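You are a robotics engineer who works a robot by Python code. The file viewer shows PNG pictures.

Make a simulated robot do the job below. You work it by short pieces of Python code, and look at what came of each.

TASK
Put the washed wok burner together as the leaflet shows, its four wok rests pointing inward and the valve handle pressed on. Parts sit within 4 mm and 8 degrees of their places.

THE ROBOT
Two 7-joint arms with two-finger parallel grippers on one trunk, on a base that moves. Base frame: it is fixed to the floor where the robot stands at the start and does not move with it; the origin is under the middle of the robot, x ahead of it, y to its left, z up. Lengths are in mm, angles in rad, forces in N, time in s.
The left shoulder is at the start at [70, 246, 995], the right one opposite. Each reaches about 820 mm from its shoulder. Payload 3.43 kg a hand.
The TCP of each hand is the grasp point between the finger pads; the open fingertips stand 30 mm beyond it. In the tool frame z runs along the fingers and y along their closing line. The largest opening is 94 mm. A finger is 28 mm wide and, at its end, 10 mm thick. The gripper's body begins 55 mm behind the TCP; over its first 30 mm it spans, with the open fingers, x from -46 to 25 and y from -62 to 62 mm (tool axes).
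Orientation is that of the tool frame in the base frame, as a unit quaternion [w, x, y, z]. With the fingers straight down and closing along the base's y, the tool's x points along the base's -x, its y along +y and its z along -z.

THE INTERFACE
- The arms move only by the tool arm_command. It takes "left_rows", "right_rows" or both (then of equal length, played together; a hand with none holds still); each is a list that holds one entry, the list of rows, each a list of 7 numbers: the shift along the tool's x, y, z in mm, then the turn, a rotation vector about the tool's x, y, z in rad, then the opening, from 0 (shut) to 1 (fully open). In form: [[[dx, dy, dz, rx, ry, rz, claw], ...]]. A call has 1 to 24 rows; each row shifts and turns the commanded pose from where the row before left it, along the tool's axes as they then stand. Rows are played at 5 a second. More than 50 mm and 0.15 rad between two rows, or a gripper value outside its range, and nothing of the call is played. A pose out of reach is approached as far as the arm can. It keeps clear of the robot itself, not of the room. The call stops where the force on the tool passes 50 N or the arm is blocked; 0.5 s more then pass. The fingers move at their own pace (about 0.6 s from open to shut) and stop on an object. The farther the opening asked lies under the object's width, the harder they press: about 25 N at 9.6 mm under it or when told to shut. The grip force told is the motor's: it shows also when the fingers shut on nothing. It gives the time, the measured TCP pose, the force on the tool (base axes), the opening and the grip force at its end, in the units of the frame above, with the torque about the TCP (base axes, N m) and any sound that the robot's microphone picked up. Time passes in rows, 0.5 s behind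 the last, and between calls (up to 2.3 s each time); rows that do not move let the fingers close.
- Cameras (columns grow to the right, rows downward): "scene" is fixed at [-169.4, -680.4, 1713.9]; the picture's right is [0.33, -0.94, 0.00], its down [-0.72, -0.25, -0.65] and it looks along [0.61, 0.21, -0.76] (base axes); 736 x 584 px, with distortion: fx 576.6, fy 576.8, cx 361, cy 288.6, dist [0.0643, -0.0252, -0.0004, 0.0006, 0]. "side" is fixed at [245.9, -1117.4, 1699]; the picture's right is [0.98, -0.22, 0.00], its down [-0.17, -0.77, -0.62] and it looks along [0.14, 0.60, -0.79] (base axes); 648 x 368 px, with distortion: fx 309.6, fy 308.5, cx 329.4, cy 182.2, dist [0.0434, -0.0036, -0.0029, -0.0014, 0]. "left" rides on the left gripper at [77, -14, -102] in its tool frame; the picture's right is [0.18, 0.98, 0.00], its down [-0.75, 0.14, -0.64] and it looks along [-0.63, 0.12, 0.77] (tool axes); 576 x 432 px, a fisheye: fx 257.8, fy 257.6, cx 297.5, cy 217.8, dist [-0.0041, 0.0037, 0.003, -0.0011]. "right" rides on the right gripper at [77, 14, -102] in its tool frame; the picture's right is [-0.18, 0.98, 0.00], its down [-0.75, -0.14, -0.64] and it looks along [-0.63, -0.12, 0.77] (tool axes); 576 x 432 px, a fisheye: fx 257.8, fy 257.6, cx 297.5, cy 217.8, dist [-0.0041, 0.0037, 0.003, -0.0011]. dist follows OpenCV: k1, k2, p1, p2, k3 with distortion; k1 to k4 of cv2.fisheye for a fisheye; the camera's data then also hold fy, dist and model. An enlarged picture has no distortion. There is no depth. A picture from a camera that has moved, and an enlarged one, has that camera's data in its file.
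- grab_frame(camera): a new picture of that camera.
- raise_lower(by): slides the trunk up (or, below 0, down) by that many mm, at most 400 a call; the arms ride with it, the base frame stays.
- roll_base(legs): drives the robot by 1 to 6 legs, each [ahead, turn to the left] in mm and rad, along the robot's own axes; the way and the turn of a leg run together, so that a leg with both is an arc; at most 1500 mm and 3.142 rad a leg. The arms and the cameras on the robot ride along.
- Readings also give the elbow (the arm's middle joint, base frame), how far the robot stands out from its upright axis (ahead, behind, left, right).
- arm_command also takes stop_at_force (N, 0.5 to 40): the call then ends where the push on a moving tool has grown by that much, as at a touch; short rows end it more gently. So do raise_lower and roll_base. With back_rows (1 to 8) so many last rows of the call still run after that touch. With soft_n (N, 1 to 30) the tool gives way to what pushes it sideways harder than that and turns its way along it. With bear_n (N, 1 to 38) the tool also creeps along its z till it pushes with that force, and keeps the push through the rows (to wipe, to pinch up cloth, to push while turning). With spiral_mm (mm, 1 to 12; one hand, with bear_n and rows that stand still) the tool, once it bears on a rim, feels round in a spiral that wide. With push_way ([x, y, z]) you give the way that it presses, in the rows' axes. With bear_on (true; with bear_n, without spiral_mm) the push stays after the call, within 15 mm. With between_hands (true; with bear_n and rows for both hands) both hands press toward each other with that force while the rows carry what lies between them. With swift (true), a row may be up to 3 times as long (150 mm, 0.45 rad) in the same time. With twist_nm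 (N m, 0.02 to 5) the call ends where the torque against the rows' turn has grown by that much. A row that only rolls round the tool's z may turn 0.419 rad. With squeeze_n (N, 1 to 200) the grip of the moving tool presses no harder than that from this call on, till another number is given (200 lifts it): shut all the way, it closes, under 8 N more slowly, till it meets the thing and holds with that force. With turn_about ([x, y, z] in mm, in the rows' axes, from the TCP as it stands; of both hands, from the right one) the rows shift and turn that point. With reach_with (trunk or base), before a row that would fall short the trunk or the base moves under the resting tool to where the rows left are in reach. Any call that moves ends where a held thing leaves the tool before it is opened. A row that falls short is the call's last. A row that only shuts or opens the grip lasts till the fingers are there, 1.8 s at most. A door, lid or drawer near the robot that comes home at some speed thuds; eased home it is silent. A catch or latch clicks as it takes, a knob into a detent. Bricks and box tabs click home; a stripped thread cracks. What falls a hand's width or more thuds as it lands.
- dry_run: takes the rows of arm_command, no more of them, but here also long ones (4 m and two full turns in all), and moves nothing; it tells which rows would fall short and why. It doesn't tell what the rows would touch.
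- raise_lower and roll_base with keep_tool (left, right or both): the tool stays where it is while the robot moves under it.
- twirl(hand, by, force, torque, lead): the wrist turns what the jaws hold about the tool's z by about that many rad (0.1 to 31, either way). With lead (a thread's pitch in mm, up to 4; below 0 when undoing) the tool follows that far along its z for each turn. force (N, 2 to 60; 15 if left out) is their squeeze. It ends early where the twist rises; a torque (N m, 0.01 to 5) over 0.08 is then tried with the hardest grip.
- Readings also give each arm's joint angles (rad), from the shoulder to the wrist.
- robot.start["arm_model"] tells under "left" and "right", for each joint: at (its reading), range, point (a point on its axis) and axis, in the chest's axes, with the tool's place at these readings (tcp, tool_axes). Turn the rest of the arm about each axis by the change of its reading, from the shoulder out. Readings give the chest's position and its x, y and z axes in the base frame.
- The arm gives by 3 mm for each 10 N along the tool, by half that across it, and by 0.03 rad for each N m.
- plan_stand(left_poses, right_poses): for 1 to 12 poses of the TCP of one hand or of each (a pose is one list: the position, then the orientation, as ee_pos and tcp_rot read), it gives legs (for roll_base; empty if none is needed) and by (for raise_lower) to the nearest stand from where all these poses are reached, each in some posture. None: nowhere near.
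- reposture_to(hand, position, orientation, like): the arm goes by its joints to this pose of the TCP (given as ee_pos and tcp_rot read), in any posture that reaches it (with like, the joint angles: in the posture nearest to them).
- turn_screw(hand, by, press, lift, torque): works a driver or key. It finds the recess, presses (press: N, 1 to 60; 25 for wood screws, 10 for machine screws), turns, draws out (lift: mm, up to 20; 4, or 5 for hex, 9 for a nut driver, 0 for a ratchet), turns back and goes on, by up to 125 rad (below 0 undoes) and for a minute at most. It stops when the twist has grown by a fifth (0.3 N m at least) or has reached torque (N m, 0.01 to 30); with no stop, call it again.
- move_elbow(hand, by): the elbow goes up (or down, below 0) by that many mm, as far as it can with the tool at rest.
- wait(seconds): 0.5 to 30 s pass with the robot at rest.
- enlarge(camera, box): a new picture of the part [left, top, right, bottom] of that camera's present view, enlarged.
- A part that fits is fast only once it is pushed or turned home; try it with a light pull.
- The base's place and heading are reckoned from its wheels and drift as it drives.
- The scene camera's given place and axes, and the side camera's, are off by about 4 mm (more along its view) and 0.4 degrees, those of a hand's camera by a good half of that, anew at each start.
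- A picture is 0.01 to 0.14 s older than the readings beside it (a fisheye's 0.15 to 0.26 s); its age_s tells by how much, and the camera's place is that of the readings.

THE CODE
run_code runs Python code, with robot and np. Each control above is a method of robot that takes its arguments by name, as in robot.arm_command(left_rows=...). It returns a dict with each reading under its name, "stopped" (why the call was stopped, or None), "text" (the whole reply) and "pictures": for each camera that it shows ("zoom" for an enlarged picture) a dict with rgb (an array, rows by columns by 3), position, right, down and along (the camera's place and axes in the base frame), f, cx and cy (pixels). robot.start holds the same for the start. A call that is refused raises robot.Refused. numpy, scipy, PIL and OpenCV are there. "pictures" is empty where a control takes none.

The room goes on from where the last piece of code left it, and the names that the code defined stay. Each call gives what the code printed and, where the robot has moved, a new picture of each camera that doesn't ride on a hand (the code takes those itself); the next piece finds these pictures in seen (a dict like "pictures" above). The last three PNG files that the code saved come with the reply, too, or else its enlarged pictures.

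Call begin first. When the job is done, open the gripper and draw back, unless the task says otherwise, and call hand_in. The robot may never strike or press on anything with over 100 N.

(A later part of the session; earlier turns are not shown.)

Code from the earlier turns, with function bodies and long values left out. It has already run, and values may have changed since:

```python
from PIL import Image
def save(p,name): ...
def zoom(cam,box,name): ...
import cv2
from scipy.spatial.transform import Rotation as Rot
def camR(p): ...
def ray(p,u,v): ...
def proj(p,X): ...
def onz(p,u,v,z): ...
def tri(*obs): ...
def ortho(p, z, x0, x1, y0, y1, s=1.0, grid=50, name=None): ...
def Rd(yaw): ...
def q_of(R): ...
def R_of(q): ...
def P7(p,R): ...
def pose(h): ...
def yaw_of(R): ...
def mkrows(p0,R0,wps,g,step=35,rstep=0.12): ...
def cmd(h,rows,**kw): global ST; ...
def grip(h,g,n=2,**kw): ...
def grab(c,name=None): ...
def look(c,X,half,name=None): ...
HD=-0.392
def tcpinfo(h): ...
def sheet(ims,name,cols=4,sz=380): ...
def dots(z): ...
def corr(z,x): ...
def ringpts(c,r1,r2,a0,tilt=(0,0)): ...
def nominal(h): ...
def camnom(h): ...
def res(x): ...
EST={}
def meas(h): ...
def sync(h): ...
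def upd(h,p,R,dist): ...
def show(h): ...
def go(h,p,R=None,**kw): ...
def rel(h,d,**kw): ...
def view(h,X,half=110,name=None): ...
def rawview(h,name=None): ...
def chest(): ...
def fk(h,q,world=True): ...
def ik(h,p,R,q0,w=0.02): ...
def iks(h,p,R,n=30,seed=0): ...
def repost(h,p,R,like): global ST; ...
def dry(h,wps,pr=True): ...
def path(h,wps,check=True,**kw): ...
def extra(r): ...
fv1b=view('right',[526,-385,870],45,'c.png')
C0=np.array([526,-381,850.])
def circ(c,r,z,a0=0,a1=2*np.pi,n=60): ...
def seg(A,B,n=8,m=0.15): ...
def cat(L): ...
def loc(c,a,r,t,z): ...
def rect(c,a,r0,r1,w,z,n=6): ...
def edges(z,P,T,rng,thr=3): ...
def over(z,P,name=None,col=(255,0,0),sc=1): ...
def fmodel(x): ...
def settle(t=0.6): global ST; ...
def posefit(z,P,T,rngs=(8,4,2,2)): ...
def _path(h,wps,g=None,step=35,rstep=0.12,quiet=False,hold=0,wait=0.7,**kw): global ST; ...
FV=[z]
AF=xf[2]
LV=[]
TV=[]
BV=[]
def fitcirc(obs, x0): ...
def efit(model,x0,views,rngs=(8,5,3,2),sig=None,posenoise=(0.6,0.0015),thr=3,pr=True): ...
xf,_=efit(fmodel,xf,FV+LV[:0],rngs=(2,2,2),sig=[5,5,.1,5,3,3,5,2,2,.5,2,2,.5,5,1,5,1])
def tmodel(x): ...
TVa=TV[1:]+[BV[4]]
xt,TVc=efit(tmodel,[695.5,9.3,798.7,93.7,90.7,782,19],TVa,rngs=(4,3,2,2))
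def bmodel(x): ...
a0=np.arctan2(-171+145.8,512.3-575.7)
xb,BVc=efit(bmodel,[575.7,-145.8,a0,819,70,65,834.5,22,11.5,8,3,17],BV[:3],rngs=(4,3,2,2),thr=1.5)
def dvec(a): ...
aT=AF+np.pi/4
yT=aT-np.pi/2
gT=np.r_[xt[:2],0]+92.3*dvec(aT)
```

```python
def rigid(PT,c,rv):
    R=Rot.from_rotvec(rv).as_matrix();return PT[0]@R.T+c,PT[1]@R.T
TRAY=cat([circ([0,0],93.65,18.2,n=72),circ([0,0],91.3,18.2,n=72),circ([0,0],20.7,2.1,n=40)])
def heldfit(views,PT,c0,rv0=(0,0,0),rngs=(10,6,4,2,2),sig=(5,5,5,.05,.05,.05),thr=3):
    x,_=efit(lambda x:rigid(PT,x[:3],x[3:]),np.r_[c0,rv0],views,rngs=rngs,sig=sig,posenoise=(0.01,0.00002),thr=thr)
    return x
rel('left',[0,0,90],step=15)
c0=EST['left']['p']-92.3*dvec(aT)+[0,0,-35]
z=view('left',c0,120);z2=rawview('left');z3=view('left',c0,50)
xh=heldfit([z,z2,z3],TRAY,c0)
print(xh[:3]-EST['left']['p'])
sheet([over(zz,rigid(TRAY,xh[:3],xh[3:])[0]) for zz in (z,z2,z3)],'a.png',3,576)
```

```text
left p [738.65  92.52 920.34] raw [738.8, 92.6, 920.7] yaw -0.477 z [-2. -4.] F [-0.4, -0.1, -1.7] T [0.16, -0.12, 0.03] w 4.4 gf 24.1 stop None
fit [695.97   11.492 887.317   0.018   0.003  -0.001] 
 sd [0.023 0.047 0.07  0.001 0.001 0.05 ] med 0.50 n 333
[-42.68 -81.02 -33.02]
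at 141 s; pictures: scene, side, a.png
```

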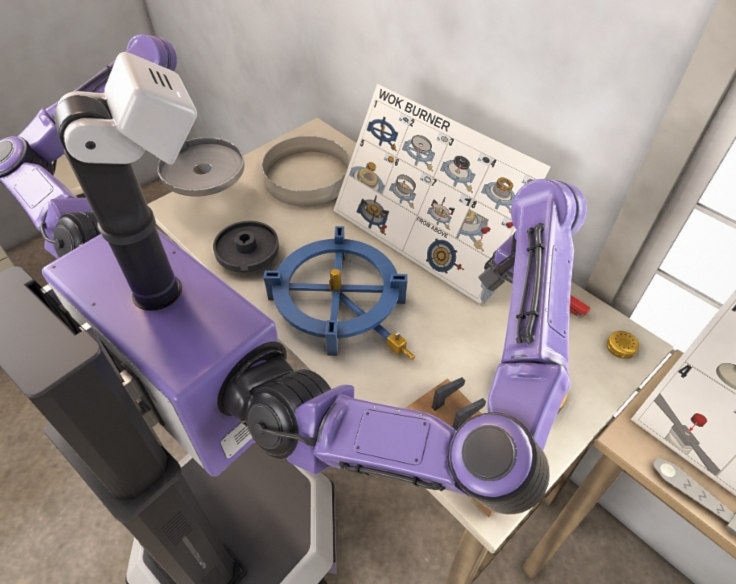

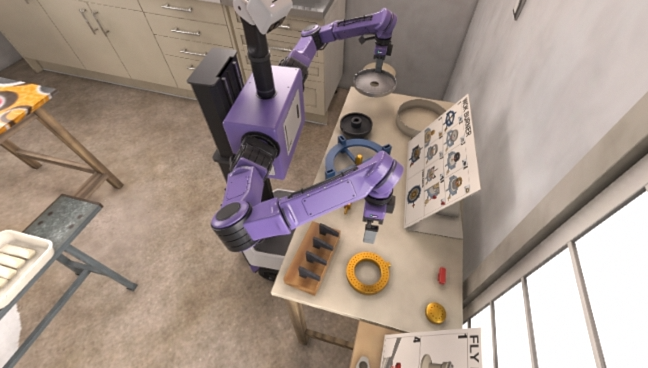

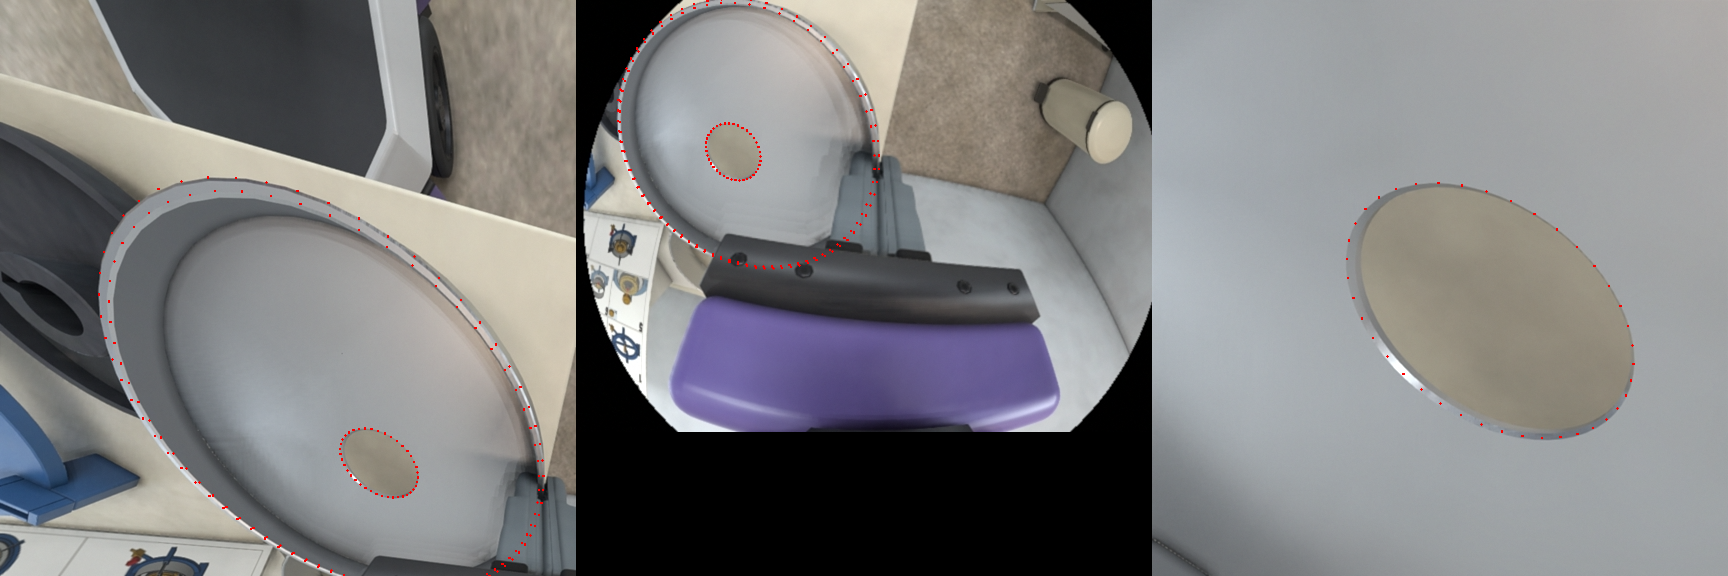

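```python
CF=xf[:2].copy();AF=xf[2];PT=fmodel(xf)
offT=xh[:3]-EST['left']['p']
tp=np.r_[CF,0]-offT*[1,1,0]
go('left',tp+[0,0,925],float(yT),step=20)
go('left',tp+[0,0,903],float(yT),step=8)
c0=EST['left']['p']+offT
z=view('left',c0,120);z2=rawview('left');z3=view('left',c0,50)
xh=heldfit([z,z2,z3],TRAY,c0,xh[3:],rngs=(4,2,2))
print(xh[:3]-EST['left']['p'],xh[:2]-CF)
sheet([over(zz,np.r_[rigid(TRAY,xh[:3],xh[3:])[0],PT[0]]) for zz in (z,z2,z3)],'a.png',3,576)
```

```text
[resync left [-2.85  0.56 -1.75] [-1.82  1.53  0.72] ]
left p [ 563.82 -294.46  923.25] raw [563.6, -294.6, 924.0] yaw -0.478 z [-1.  2.] F [-0.1, -0.3, -2.3] T [0.18, -0.09, 0.0] w 4.4 gf 25.1 stop None
left p [ 567.22 -295.06  903.82] raw [568.4, -295.2, 904.3] yaw -0.478 z [-0.  1.] F [-0.3, 1.1, -3.2] T [0.18, -0.11, -0.01] w 4.4 gf 24.9 stop None
fit [ 524.563 -376.163  870.216    0.021    0.004   -0.002] 
 sd [0.025 0.048 0.071 0.001 0.001 0.05 ] med 0.54 n 320
[-42.66 -81.1  -33.61] [ 0.57 -0.12]
at 149 s; pictures: scene, side, a.png
```

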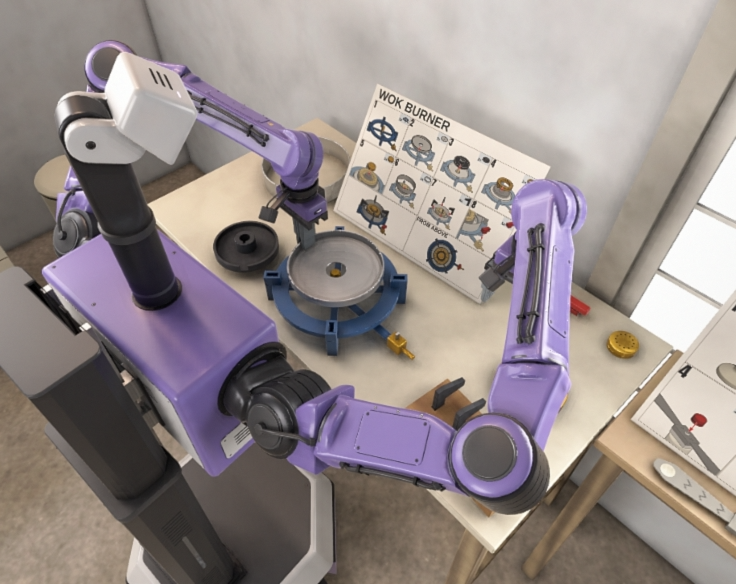

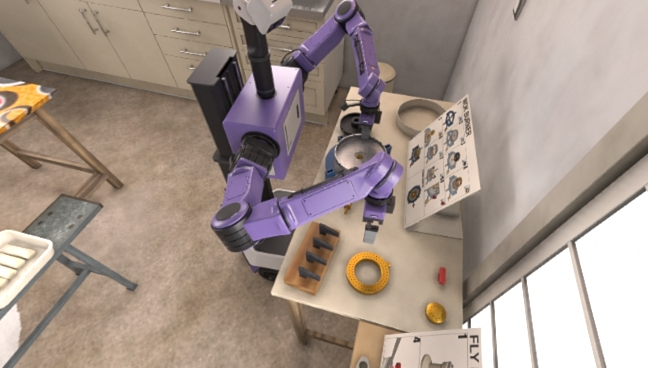

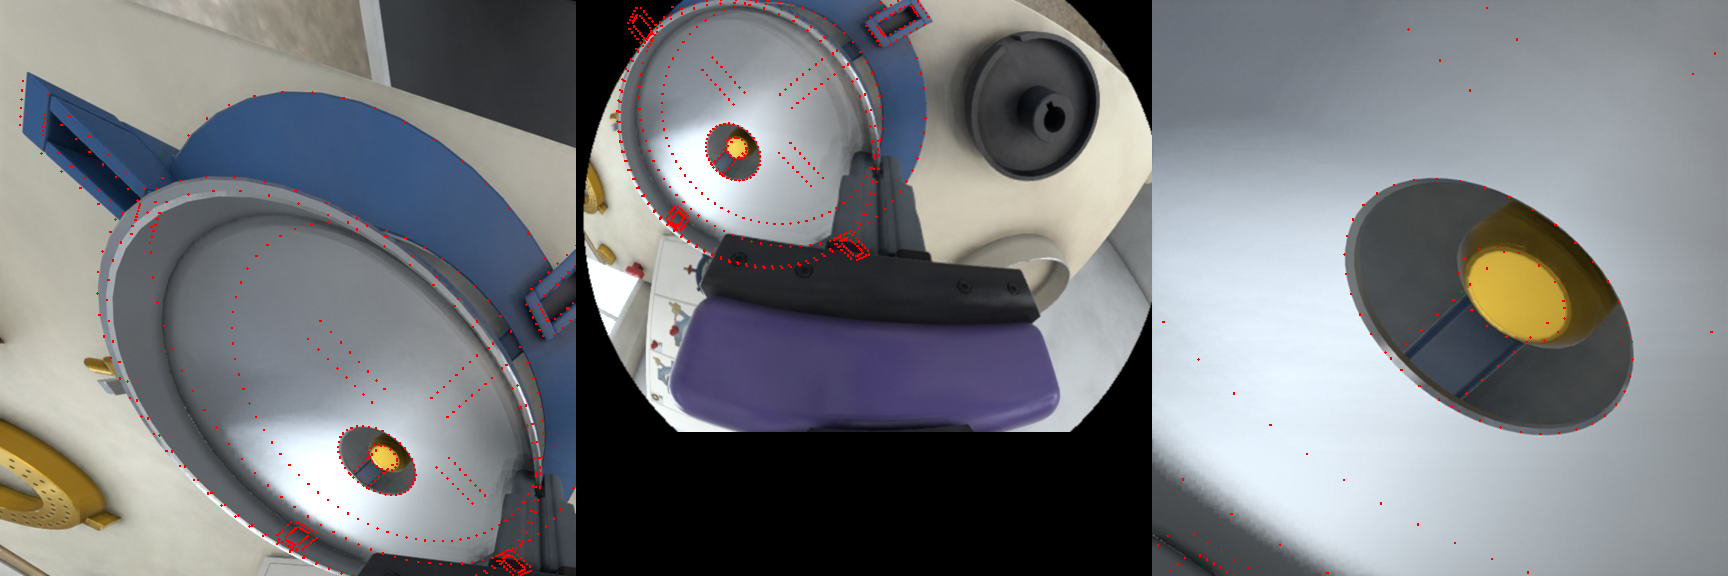

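```python
go('left',tp+[0,0,872],float(yT),step=4,stop_at_force=4)
go('left',tp+[0,0,855],float(yT),step=1.5,stop_at_force=3)
z=rawview('left','a.png')
```

```text
left p [ 566.65 -295.15  872.04] raw [566.5, -296.0, 872.5] yaw -0.478 z [-1.  1.] F [0.0, 0.8, -2.8] T [0.2, -0.13, -0.03] w 4.4 gf 24.7 stop None
  >> stopped in row 12 (left hand): the force on the tool changed by as much as was asked; the commanded pose now lies on the row's line, as far along as the tool got
left p [ 567.05 -294.44  860.39] raw [567.5, -294.6, 860.6] yaw -0.478 z [-1.  2.] F [-0.5, 0.2, -2.2] T [0.24, -0.08, 0.0] w 4.4 gf 24.5 stop stopped in row 12 (left hand): the force on the tool changed by as much as was asked; the commanded pose now lies on the row's line, as far along as the tool got
at 156 s; pictures: scene, side, a.png
```

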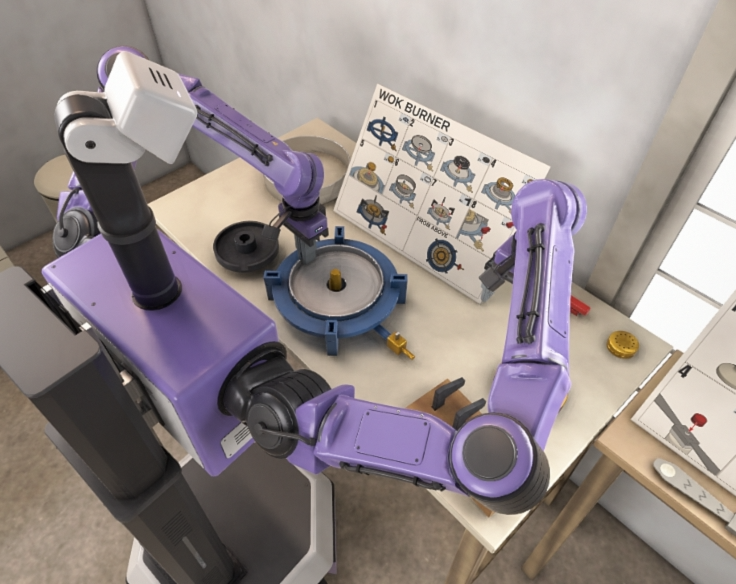

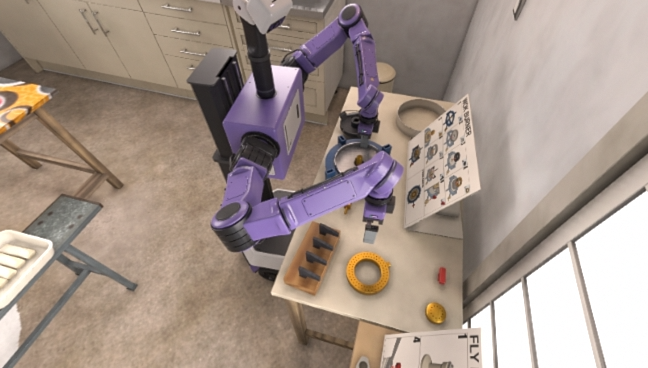

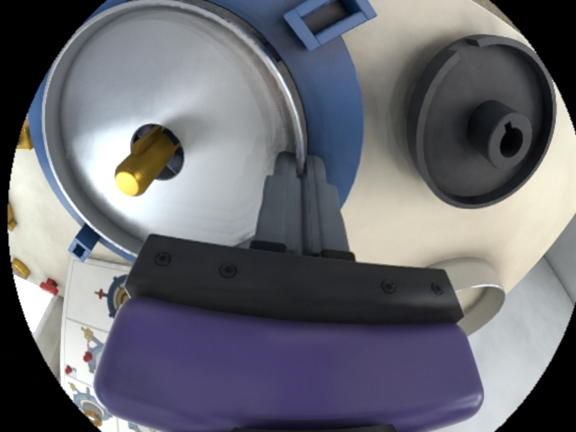

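```python
rel('left',[0,0,0.7],check=False)
for s_ in (12,7,4,2):
    grip('left',0.0,n=3,squeeze_n=s_)
grip('left',0.14,n=3,squeeze_n=200)
rel('left',[0,0,60],step=15)
go('left',[545,-385,985],HD,g=1.0)
z=view('left',C0,150)
zc=posefit(z,*PT,rngs=(3,2,2))
xs=heldfit([zc],TRAY,[CF[0],CF[1],817],rngs=(5,3,2,2))
over(zc,np.r_[rigid(TRAY,xs[:3],xs[3:])[0]],'a.png',sc=1.5)
```

```text
left p [ 567.27 -294.58  861.15] raw [568.5, -294.7, 861.2] yaw -0.478 z [-0.  2.] F [0.2, 0.4, -2.2] T [0.17, -0.11, -0.01] w 4.4 gf 25.2 stop None
left p [ 567.27 -294.58  861.15] raw [567.9, -294.8, 861.3] yaw -0.478 z [-0.  2.] F [-0.3, -0.1, -2.5] T [0.16, -0.09, 0.01] w 4.9 gf 13.6 stop None
left p [ 567.27 -294.58  861.15] raw [566.9, -294.4, 861.3] yaw -0.478 z [-0.  2.] F [0.1, 0.7, -1.6] T [0.1, -0.01, 0.03] w 5.0 gf 8.3 stop None
left p [ 567.27 -294.58  861.15] raw [567.0, -294.6, 861.7] yaw -0.478 z [-0.  2.] F [-0.1, -0.2, -2.1] T [0.08, -0.03, 0.0] w 5.0 gf 5.1 stop None
left p [ 567.27 -294.58  861.15] raw [567.4, -294.7, 862.8] yaw -0.478 z [-0.  2.] F [-0.2, 0.2, -1.3] T [0.03, -0.01, 0.02] w 5.1 gf 2.3 stop None
left p [ 567.27 -294.58  861.15] raw [567.7, -294.5, 861.6] yaw -0.478 z [-0.  2.] F [0.2, -0.3, -0.3] T [-0.03, 0.01, 0.02] w 12.9 gf 0.0 stop None
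left p [ 567.23 -293.96  920.52] raw [567.2, -293.3, 919.6] yaw -0.477 z [1. 0.] F [0.0, 0.1, -1.0] T [0.01, -0.01, 0.04] w 12.9 gf 0.2 stop None
left p [ 545.26 -385.03  985.51] raw [546.0, -385.1, 986.2] yaw -0.393 z [-0. -4.] F [0.7, 0.1, -0.4] T [-0.01, -0.02, -0.03] w 93.8 gf 0.0 stop None
  dpos [0.7  0.15 0.16] drot(world) [-1.51  1.22 -1.46]
fit [ 525.041 -375.752  821.89    -0.001   -0.011   -0.   ] 
 sd [0.057 0.082 0.219 0.006 0.006 0.05 ] med 0.26 n 184
at 165 s; pictures: scene, side, a.png
```

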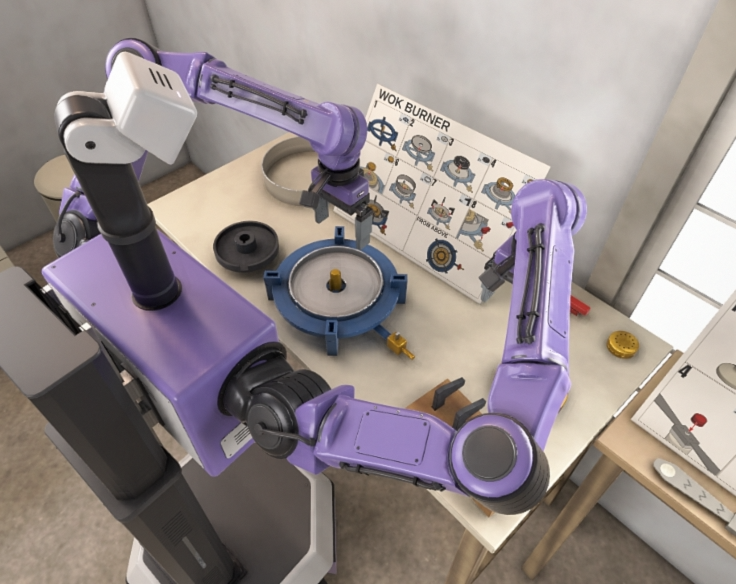

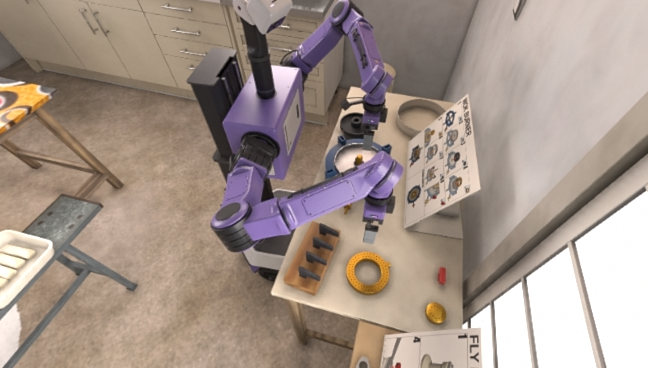

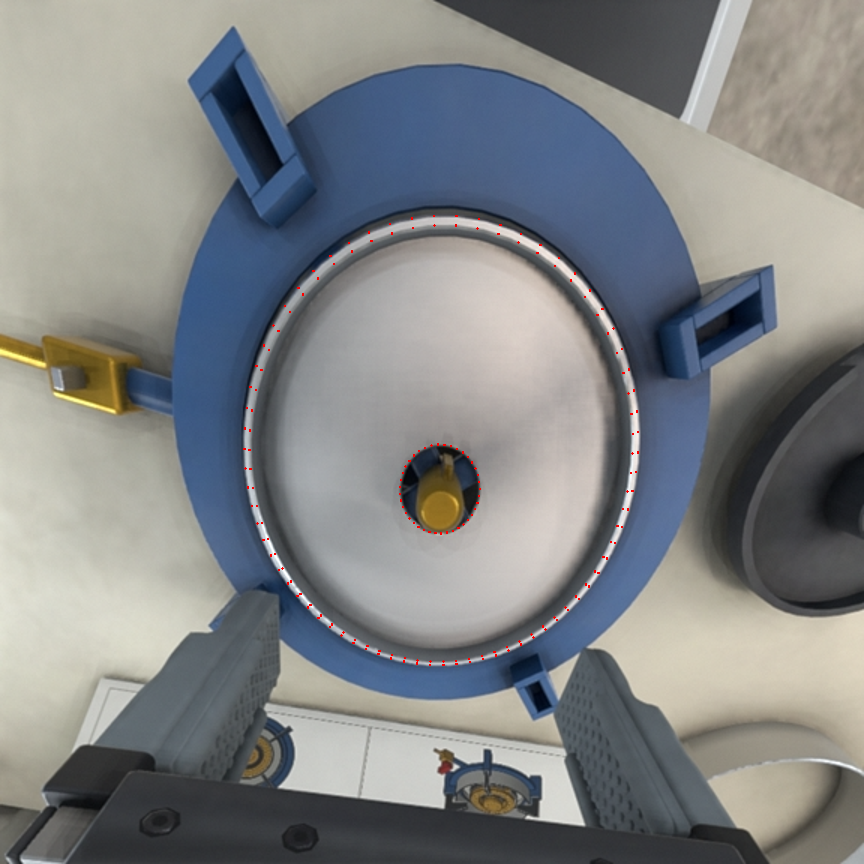

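```python
k1=view('left',[CF[0]-5,CF[1],850],36,'a.png')
print('post dia pts',[onz(k1,u,v,852) for u,v in [(288,288)]])
print('body floor notch',tri((BV[2],133,64),(BV[0],131,165)))
ka=AF+3*np.pi/4
KEY=cat([rect(CF,ka,11,16,2.3,850),circ(CF,11,855,n=30),circ(CF,8,865,n=30)])
sheet([over(k1,KEY[0]),over(fv1b,KEY[0])],'a.png',2,576)
I=Image.fromarray(np.clip(BV[2]['rgb'].astype(float)*2.2,0,255).astype(np.uint8));I.save('b.png')
zz=zoom('scene',[200,205,300,285],'c.png')
```

```text
post dia pts [array([ 516.98, -374.57,  852.  ])]
body floor notch (array([ 513.9 , -162.71,  807.22]), [1.7, 1.7])
at 165 s; pictures: a.png, b.png, c.png
```

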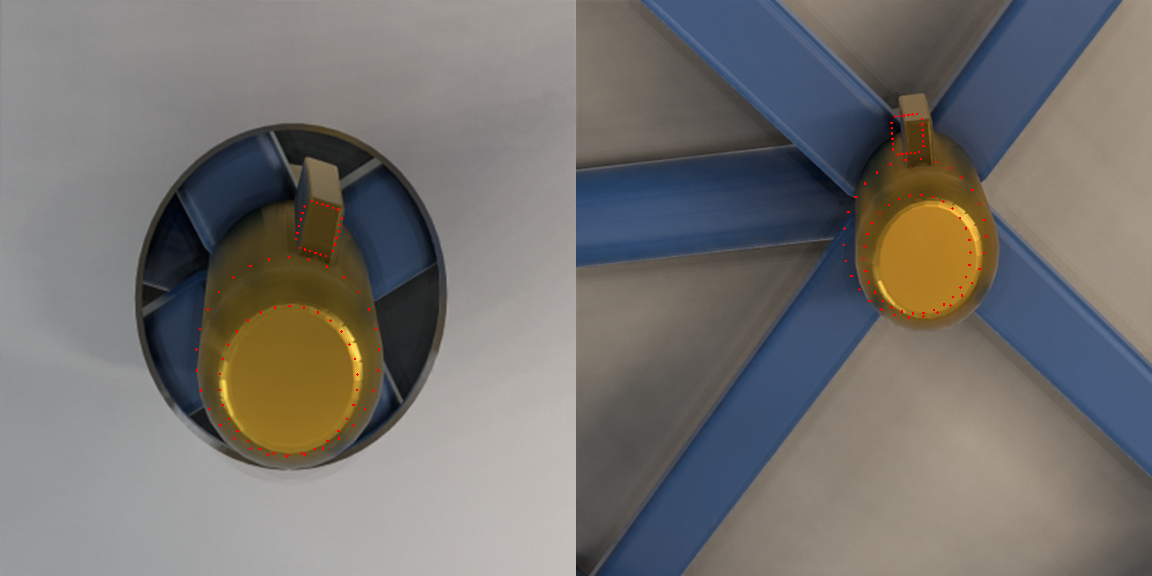

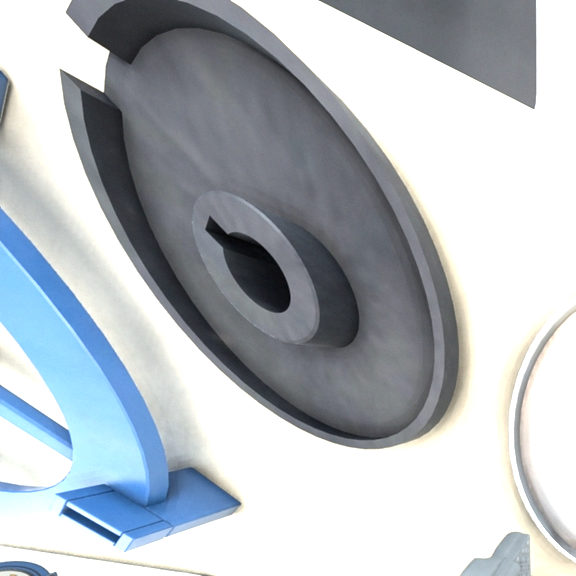

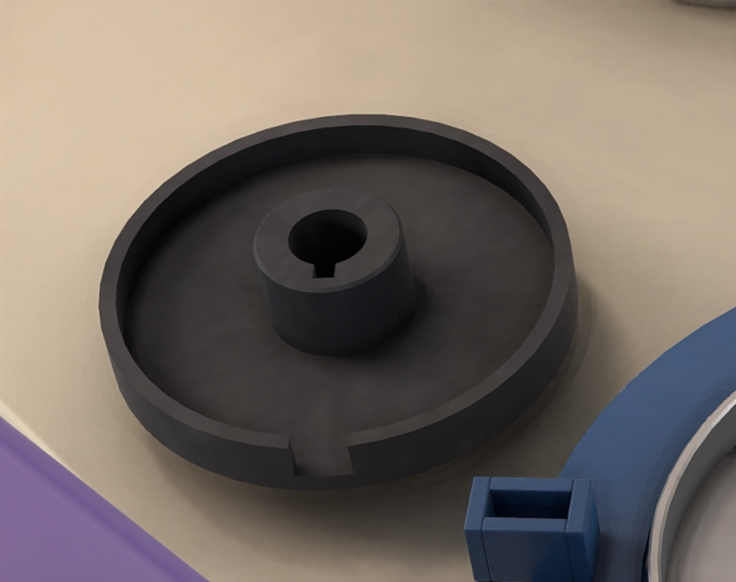

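```python
def zline(z,u,v,xy):
    o,d=ray(z,u,v);t=((np.array(xy[:2])-o[:2])@d[:2])/(d[:2]@d[:2]);X=o+t*d;return X[2],np.linalg.norm(X[:2]-xy[:2])
print(zline(BVc[2],122,111,loc(xb,xb[2],64.5,8.5,0)),zline(BVc[2],131,64,loc(xb,xb[2],64.5,-8.5,0)))
yB=float(xb[2]+np.pi)
go('left',[xb[0],xb[1],930],yB,g=0.72)
go('left',[xb[0],xb[1],880],yB,step=15)
z=view('left',[xb[0],xb[1],825],110)
xb2,zc=efit(bmodel,xb,[z],rngs=(6,4,2,2),thr=1.5,sig=[3,3,.05,.1,.1,.1,.1,.1,.1,.1,.1,.1],posenoise=(0.01,0.00002))
over(z,bmodel(xb2)[0],'a.png')
```

```text
(np.float64(806.7867285026432), np.float64(0.17532771487194396)) (np.float64(806.6238688051205), np.float64(0.3338266670929672))
left p [ 574.19 -145.87  930.43] raw [573.8, -146.5, 931.2] yaw 0.392 z [-1.  4.] F [-0.7, -0.2, -0.4] T [-0.02, 0.02, 0.0] w 67.7 gf 0.0 stop None
left p [ 575.75 -145.56  880.38] raw [575.6, -145.0, 880.8] yaw 0.394 z [ 1. -1.] F [-0.6, -0.2, 0.0] T [-0.03, -0.01, -0.04] w 67.7 gf 0.1 stop None
fit [ 575.652 -145.349   -2.744  818.956   70.298   65.241  834.749   22.03    11.684    8.528    3.136   17.017] 
 sd [0.041 0.033 0.001 0.08  0.042 0.04  0.084 0.053 0.049 0.045 0.054 0.073] med 0.23 n 182
at 170 s; pictures: scene, side, a.png
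```

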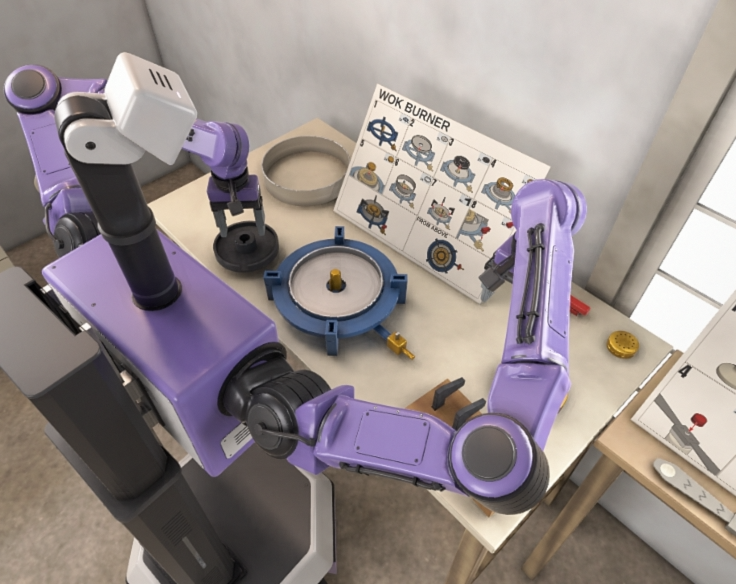

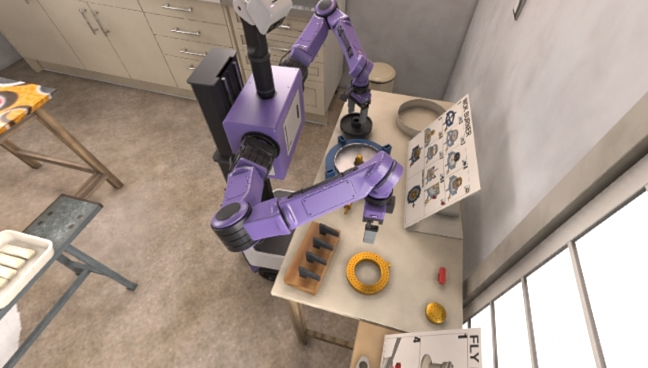

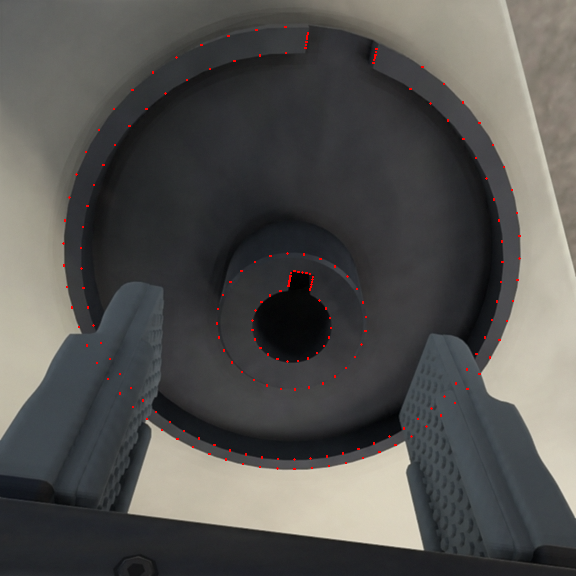

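```python
go('left',[575.8,-145.55,840.5],yB,step=8,stop_at_force=5,g=0.62)
grip('left',0.0,n=4)
settle();show('left')
rel('left',[0,0,12],step=4)
rel('left',[0,0,90],step=15)
BODY=bmodel(np.r_[0,0,0,xb2[3]-780,xb2[4:6],xb2[6]-780,xb2[7:]])
def heldyaw(views,PT_,c0,a0,**kw):
    x=heldfit(views,rigid(PT_,np.zeros(3),[0,0,a0]),c0,**kw)
    R=Rot.from_rotvec(x[3:]).as_matrix()@Rot.from_rotvec([0,0,a0]).as_matrix()
    return x[:3],R
c0=EST['left']['p']+[0,0,-60.5]
z=view('left',c0+[0,0,40],130);z2=view('left',c0+[0,0,55],50)
cB,RB=heldyaw([z,z2],BODY,c0,xb2[2],rngs=(6,4,2,2),thr=1.5)
pl,Rl=EST['left']['p'],EST['left']['R']
inB=(Rl.T@(cB-pl),Rl.T@RB);print(inB[0],inB[1]*1000)
sheet([over(zz,BODY[0]@RB.T+cB) for zz in (z,z2)],'a.png',2,576)
```

```text
left p [ 576.1  -146.02  840.68] raw [576.2, -147.1, 840.7] yaw 0.398 z [ 0. -1.] F [-0.2, 1.2, 0.1] T [0.01, -0.02, -0.02] w 58.1 gf 0.1 stop None
left p [ 576.1  -146.02  840.68] raw [576.1, -147.0, 840.7] yaw 0.398 z [ 0. -1.] F [-0.6, 0.6, 0.0] T [0.01, -0.03, 0.05] w 42.3 gf 25.1 stop None
left p [ 576.1  -146.02  840.68] raw [576.1, -147.0, 840.7] yaw 0.398 z [ 0. -1.] F [-0.7, 0.4, 0.1] T [0.06, -0.01, 0.0] w 42.3 gf 25.7 stop None
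left p [ 576.8  -145.59  852.6 ] raw [578.1, -144.9, 852.2] yaw 0.399 z [-0. -1.] F [0.8, 0.4, -12.1] T [0.0, 0.01, -0.03] w 42.3 gf 25.1 stop None
left p [ 577.82 -145.4   942.13] raw [578.9, -145.5, 941.4] yaw 0.399 z [ 0. -1.] F [0.2, 0.0, -13.4] T [-0.02, 0.01, 0.03] w 42.3 gf 25.1 stop None
fit [ 577.265 -145.709  881.901   -0.003    0.003   -0.001] 
 sd [0.054 0.047 0.045 0.001 0.001 0.001] med 0.25 n 219
[ 0.62 -0.01 60.22] [[  999.99     3.41    -3.11]
 [    3.41  -999.99     0.23]
 [   -3.11    -0.24 -1000.  ]]
at 179 s; pictures: scene, side, a.png
```

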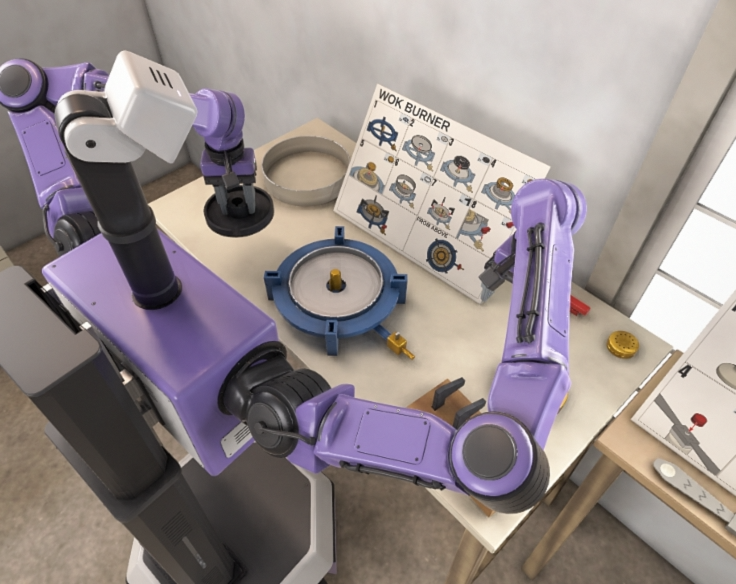

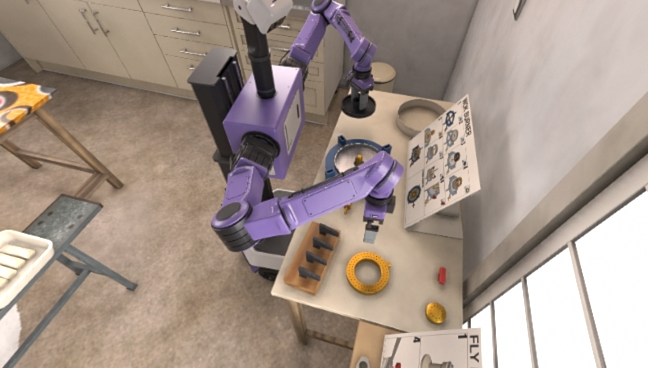

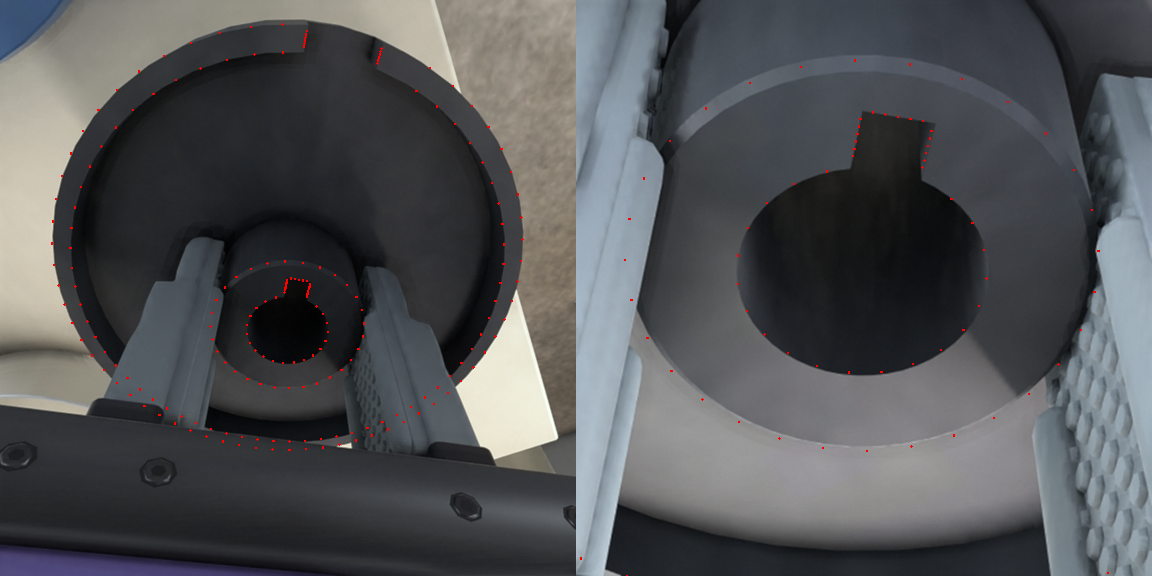

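```python
def tcp_for(inh,c,a):
    Ro=Rot.from_rotvec([0,0,a]).as_matrix();R=Ro@inh[1].T;return np.array(c,float)-R@inh[0],R
def inhand(h,PT_,inh,half=(130,50),dz=(40,55),name='a.png',**kw):
    pl,Rl=EST[h]['p'],EST[h]['R'];c0=pl+Rl@inh[0];R0=Rl@inh[1]
    vs=[view(h,c0+[0,0,d],hf) for hf,d in zip(half,dz)]
    x=heldfit(vs,(PT_[0]@R0.T,PT_[1]@R0.T),c0,**kw)
    R=Rot.from_rotvec(x[3:]).as_matrix()@R0
    if name: sheet([over(zz,PT_[0]@R.T+x[:3]) for zz in vs],name,len(vs),576)
    return (Rl.T@(x[:3]-pl),Rl.T@R)
p,R=tcp_for(inB,[CF[0],CF[1],888],ka)
go('left',p,R,step=15,rstep=0.06)
p,R=tcp_for(inB,[CF[0],CF[1],872],ka)
go('left',p,R,step=5)
inB=inhand('left',BODY,inB,rngs=(4,2,2),thr=1.5);print(inB[0])
z=rawview('left');z1=view('left',np.r_[CF,830]+120*dvec(ka),150)
FR=fmodel(xf)
zc=posefit(z1,*FR,rngs=(3,2,2))
sheet([over(z,FR[0]),over(z1,FR[0])],'b.png',2,576)
```

```text
[resync left [-3.26  0.36 -0.68] [-2.71  2.56 -2.12] ]
left p [ 521.12 -375.88  947.54] raw [521.6, -376.5, 948.3] yaw -0.472 z [2. 2.] F [0.1, -0.1, -12.8] T [0.02, -0.02, 0.0] w 42.3 gf 25.0 stop None
left p [ 525.27 -376.85  933.  ] raw [526.4, -378.0, 934.0] yaw -0.473 z [ 3. -3.] F [0.1, -0.3, -11.2] T [0.02, 0.0, -0.01] w 42.3 gf 25.1 stop None
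fit [ 524.49  -376.594  872.389    0.003    0.01     0.   ] 
 sd [0.051 0.045 0.044 0.001 0.001 0.001] med 0.44 n 226
[ 1.06 -0.05 60.61]
  dpos [ 1.55 -0.46 -0.08] drot(world) [-1.71  0.14  1.01]
at 186 s; pictures: scene, side, a.png, b.png
```

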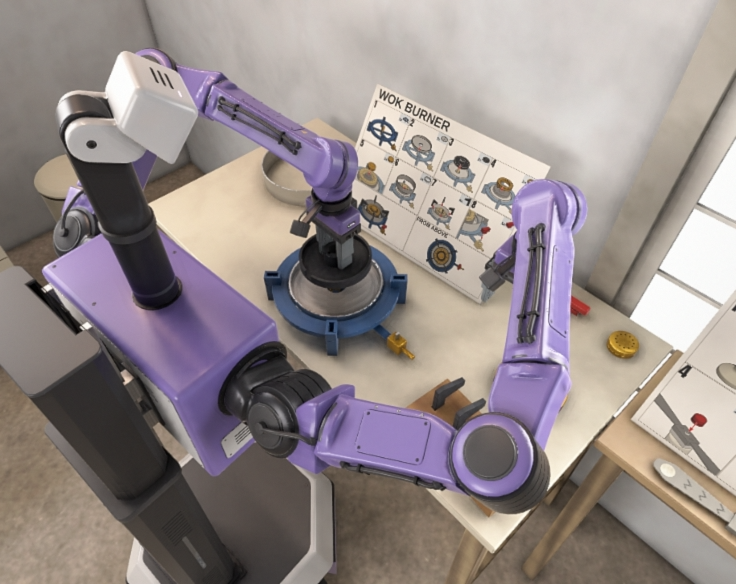

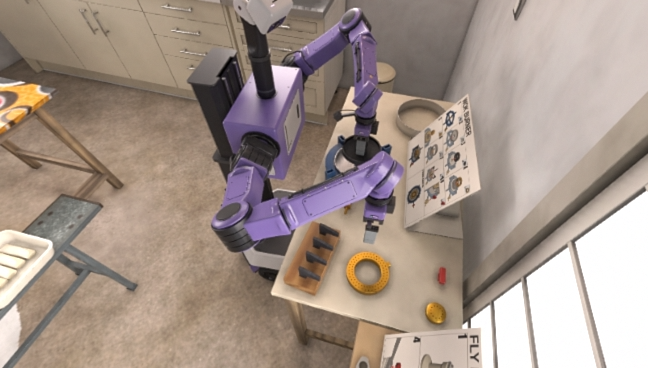

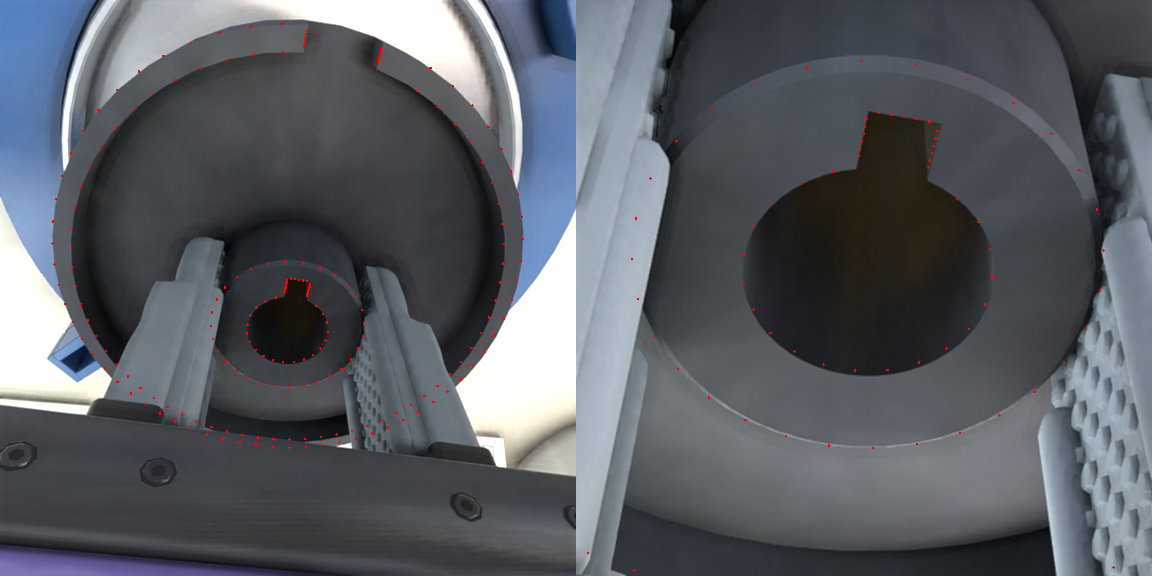

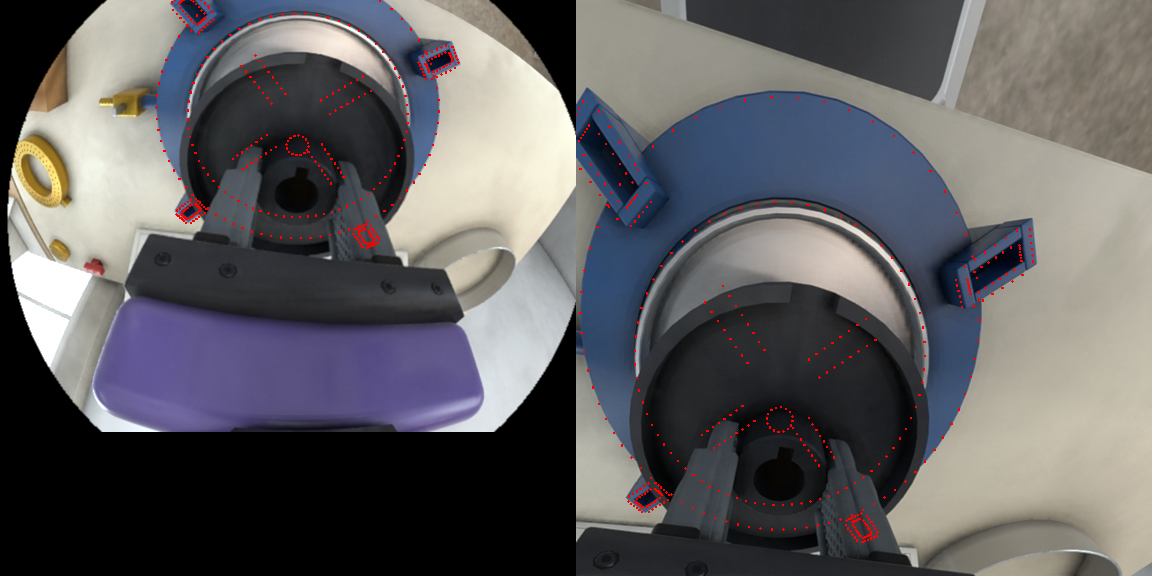

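```python
def frame_outer(x=None):
    x=xf if x is None else x
    c=x[:2];a=x[2];L=[circ(c,x[5],x[3],n=120)]
    for k in range(4):
        ak=a+k*np.pi/2;L+=[rect(c,ak,x[7],x[8],x[9],x[6]),rect(c,ak,x[10],x[11],x[12],x[6])]
    return cat(L)
def reloc(h,X,half=150,name=None,PT_=None,apply=True,rngs=(5,3,2,2)):
    PT_=frame_outer() if PT_ is None else PT_
    z=view(h,X,half)
    _,zc=efit(lambda x:PT_,[0.],[z],rngs=rngs,posenoise=(2,0.002),pr=False);zc=zc[0]
    dR=camR(zc).T@camR(z);e=EST[h]
    pn=zc['position']+dR@(e['p']-z['position'])
    print('  reloc d',pn-e['p'],Rot.from_matrix(dR).as_rotvec()*1000)
    if apply: e['p']=pn;e['R']=dR@e['R'];e['v']=0.05
    if name: over(zc,PT_[0],name)
    return zc
XN=np.r_[CF,830]+120*dvec(ka)
inB=(np.array([0.8,-0.03,60.4]),inB[1])
reloc('left',XN)
Rt=Rd(ka-np.pi-0.003);p=np.r_[CF,868]-Rt@inB[0]
go('left',p,Rt,step=3)
reloc('left',XN,name='a.png')
print('body at',EST['left']['p']+EST['left']['R']@inB[0],CF)
```

```text
reloc d [ 1.49 -0.67 -0.01] [-0.82 -0.63  1.05]
left p [ 524.64 -376.35  928.51] raw [524.5, -376.2, 929.4] yaw -0.480 z [ 0. -1.] F [-0.4, 1.0, -10.8] T [0.02, 0.06, -0.01] w 42.3 gf 25.1 stop None
  reloc d [ 0.45 -0.19  0.12] [-1.81 -1.3  -0.65]
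body at [ 524.47 -376.34  868.23] [ 524.   -376.04]
at 187 s; pictures: scene, side, a.png
```

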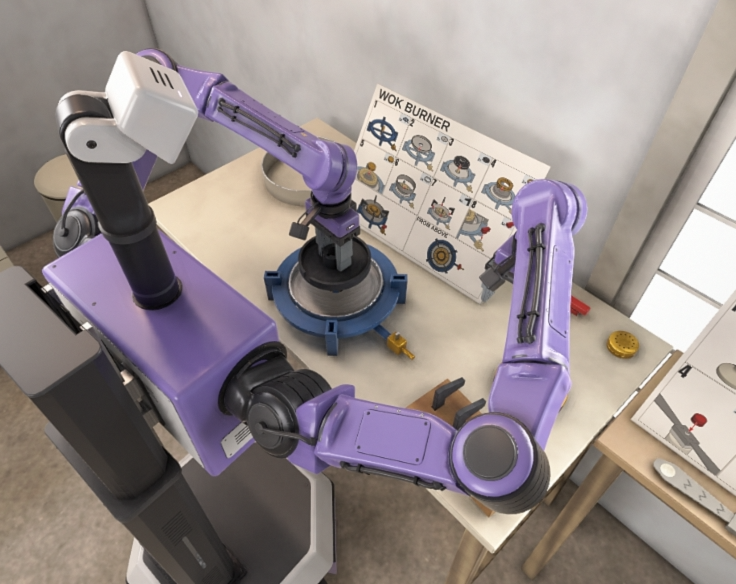

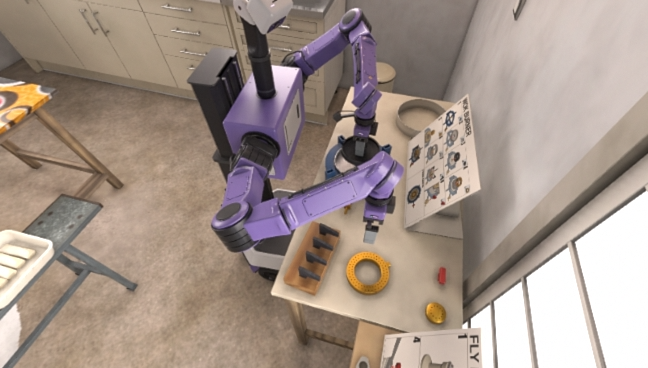

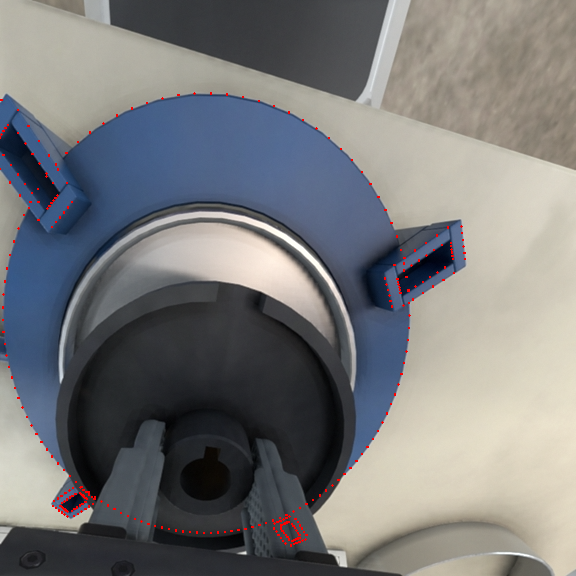

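```python
p=np.r_[CF,845]-Rt@inB[0]
r=go('left',p,Rt,step=2,stop_at_force=6)
if not r['stopped']:
    p=np.r_[CF,815]-Rt@inB[0]
    r=go('left',p,Rt,step=2,stop_at_force=9)
print('body at',EST['left']['p']+EST['left']['R']@inB[0],CF)
z=rawview('left','a.png')
```

```text
left p [ 525.01 -376.35  905.41] raw [526.6, -375.5, 905.7] yaw -0.482 z [-0.  1.] F [-0.2, -0.2, -12.0] T [-0.01, -0.01, -0.01] w 42.3 gf 24.5 stop None
  >> stopped in row 16 (left hand): the force on the tool changed by as much as was asked; the commanded pose now lies on the row's line, as far along as the tool got
left p [ 524.36 -375.51  883.55] raw [524.1, -376.0, 883.1] yaw -0.488 z [-1.  4.] F [0.0, 0.1, -11.8] T [-0.02, 0.0, 0.03] w 42.3 gf 24.9 stop stopped in row 16 (left hand): the force on the tool changed by as much as was asked; the commanded pose now lies on the row's line, as far along as the tool got
body at [ 523.6  -374.9   823.16] [ 524.   -376.04]
at 195 s; pictures: scene, side, a.png
```

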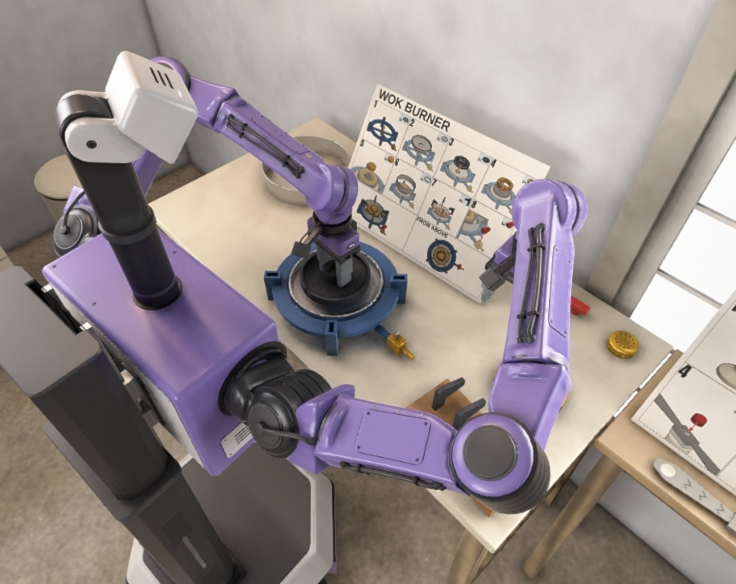

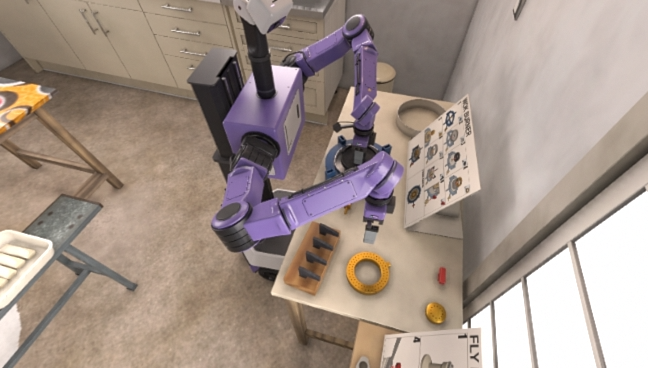

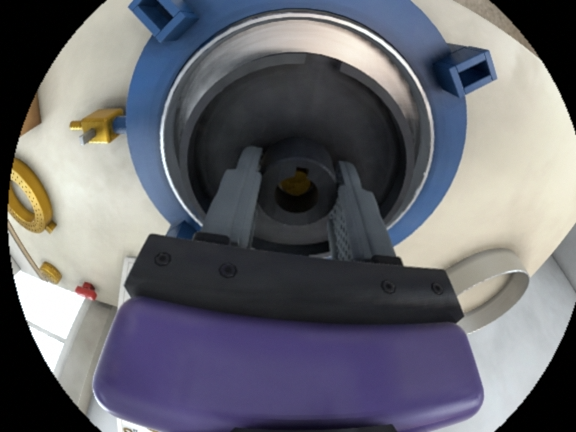

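```python
rel('left',[0,0,-3.0],step=1,check=False)
grip('left',0.65,n=3)
sync('left')
rel('left',[0,0,60],step=15)
go('left',[540,-383,985],HD,g=1.0)
zc=reloc('left',C0,apply=False)
z=view('left',[CF[0],CF[1],865],80);z['position']=zc['position'];z['right'],z['down'],z['along']=camR(zc)
cB,RB=heldyaw([z],BODY,[CF[0],CF[1],823],ka,rngs=(6,4,2,2),thr=1.5)
print(cB,np.arctan2(RB[1,0],RB[0,0]),ka)
sheet([zc,over(z,BODY[0]@RB.T+cB)],'a.png',2,576)
```

```text
left p [ 524.35 -375.64  881.89] raw [524.3, -376.1, 883.0] yaw -0.487 z [-0.  2.] F [0.6, -1.6, -0.8] T [-0.15, -0.03, -0.03] w 42.3 gf 24.9 stop None
left p [ 524.35 -375.64  881.89] raw [523.9, -374.4, 884.3] yaw -0.487 z [-0.  2.] F [0.8, 0.5, 0.4] T [0.02, 0.01, -0.01] w 61.5 gf 0.0 stop None
  [resync left [ 0.97 -0.33 -4.49] [-1.26  1.11 -7.09] ]
left p [ 524.24 -375.46  939.16] raw [525.6, -374.5, 938.5] yaw -0.481 z [-1.  4.] F [0.6, -0.8, -0.6] T [0.01, 0.03, 0.01] w 61.5 gf 0.2 stop None
left p [ 539.73 -382.56  984.92] raw [539.3, -382.9, 985.0] yaw -0.394 z [ 1. -2.] F [0.9, 0.9, -0.1] T [0.02, 0.01, 0.0] w 94.1 gf 0.1 stop None
  reloc d [ 0.01 -1.04 -0.37] [-0.73 -0.69  0.05]
fit [ 524.66  -375.98   822.438    0.      -0.003   -0.014] 
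 sd [0.056 0.048 0.072 0.001 0.001 0.001] med 0.22 n 190
[ 524.66 -375.98  822.44] 2.6498248027208473 2.6643253586688136
at 202 s; pictures: scene, side, a.png
```

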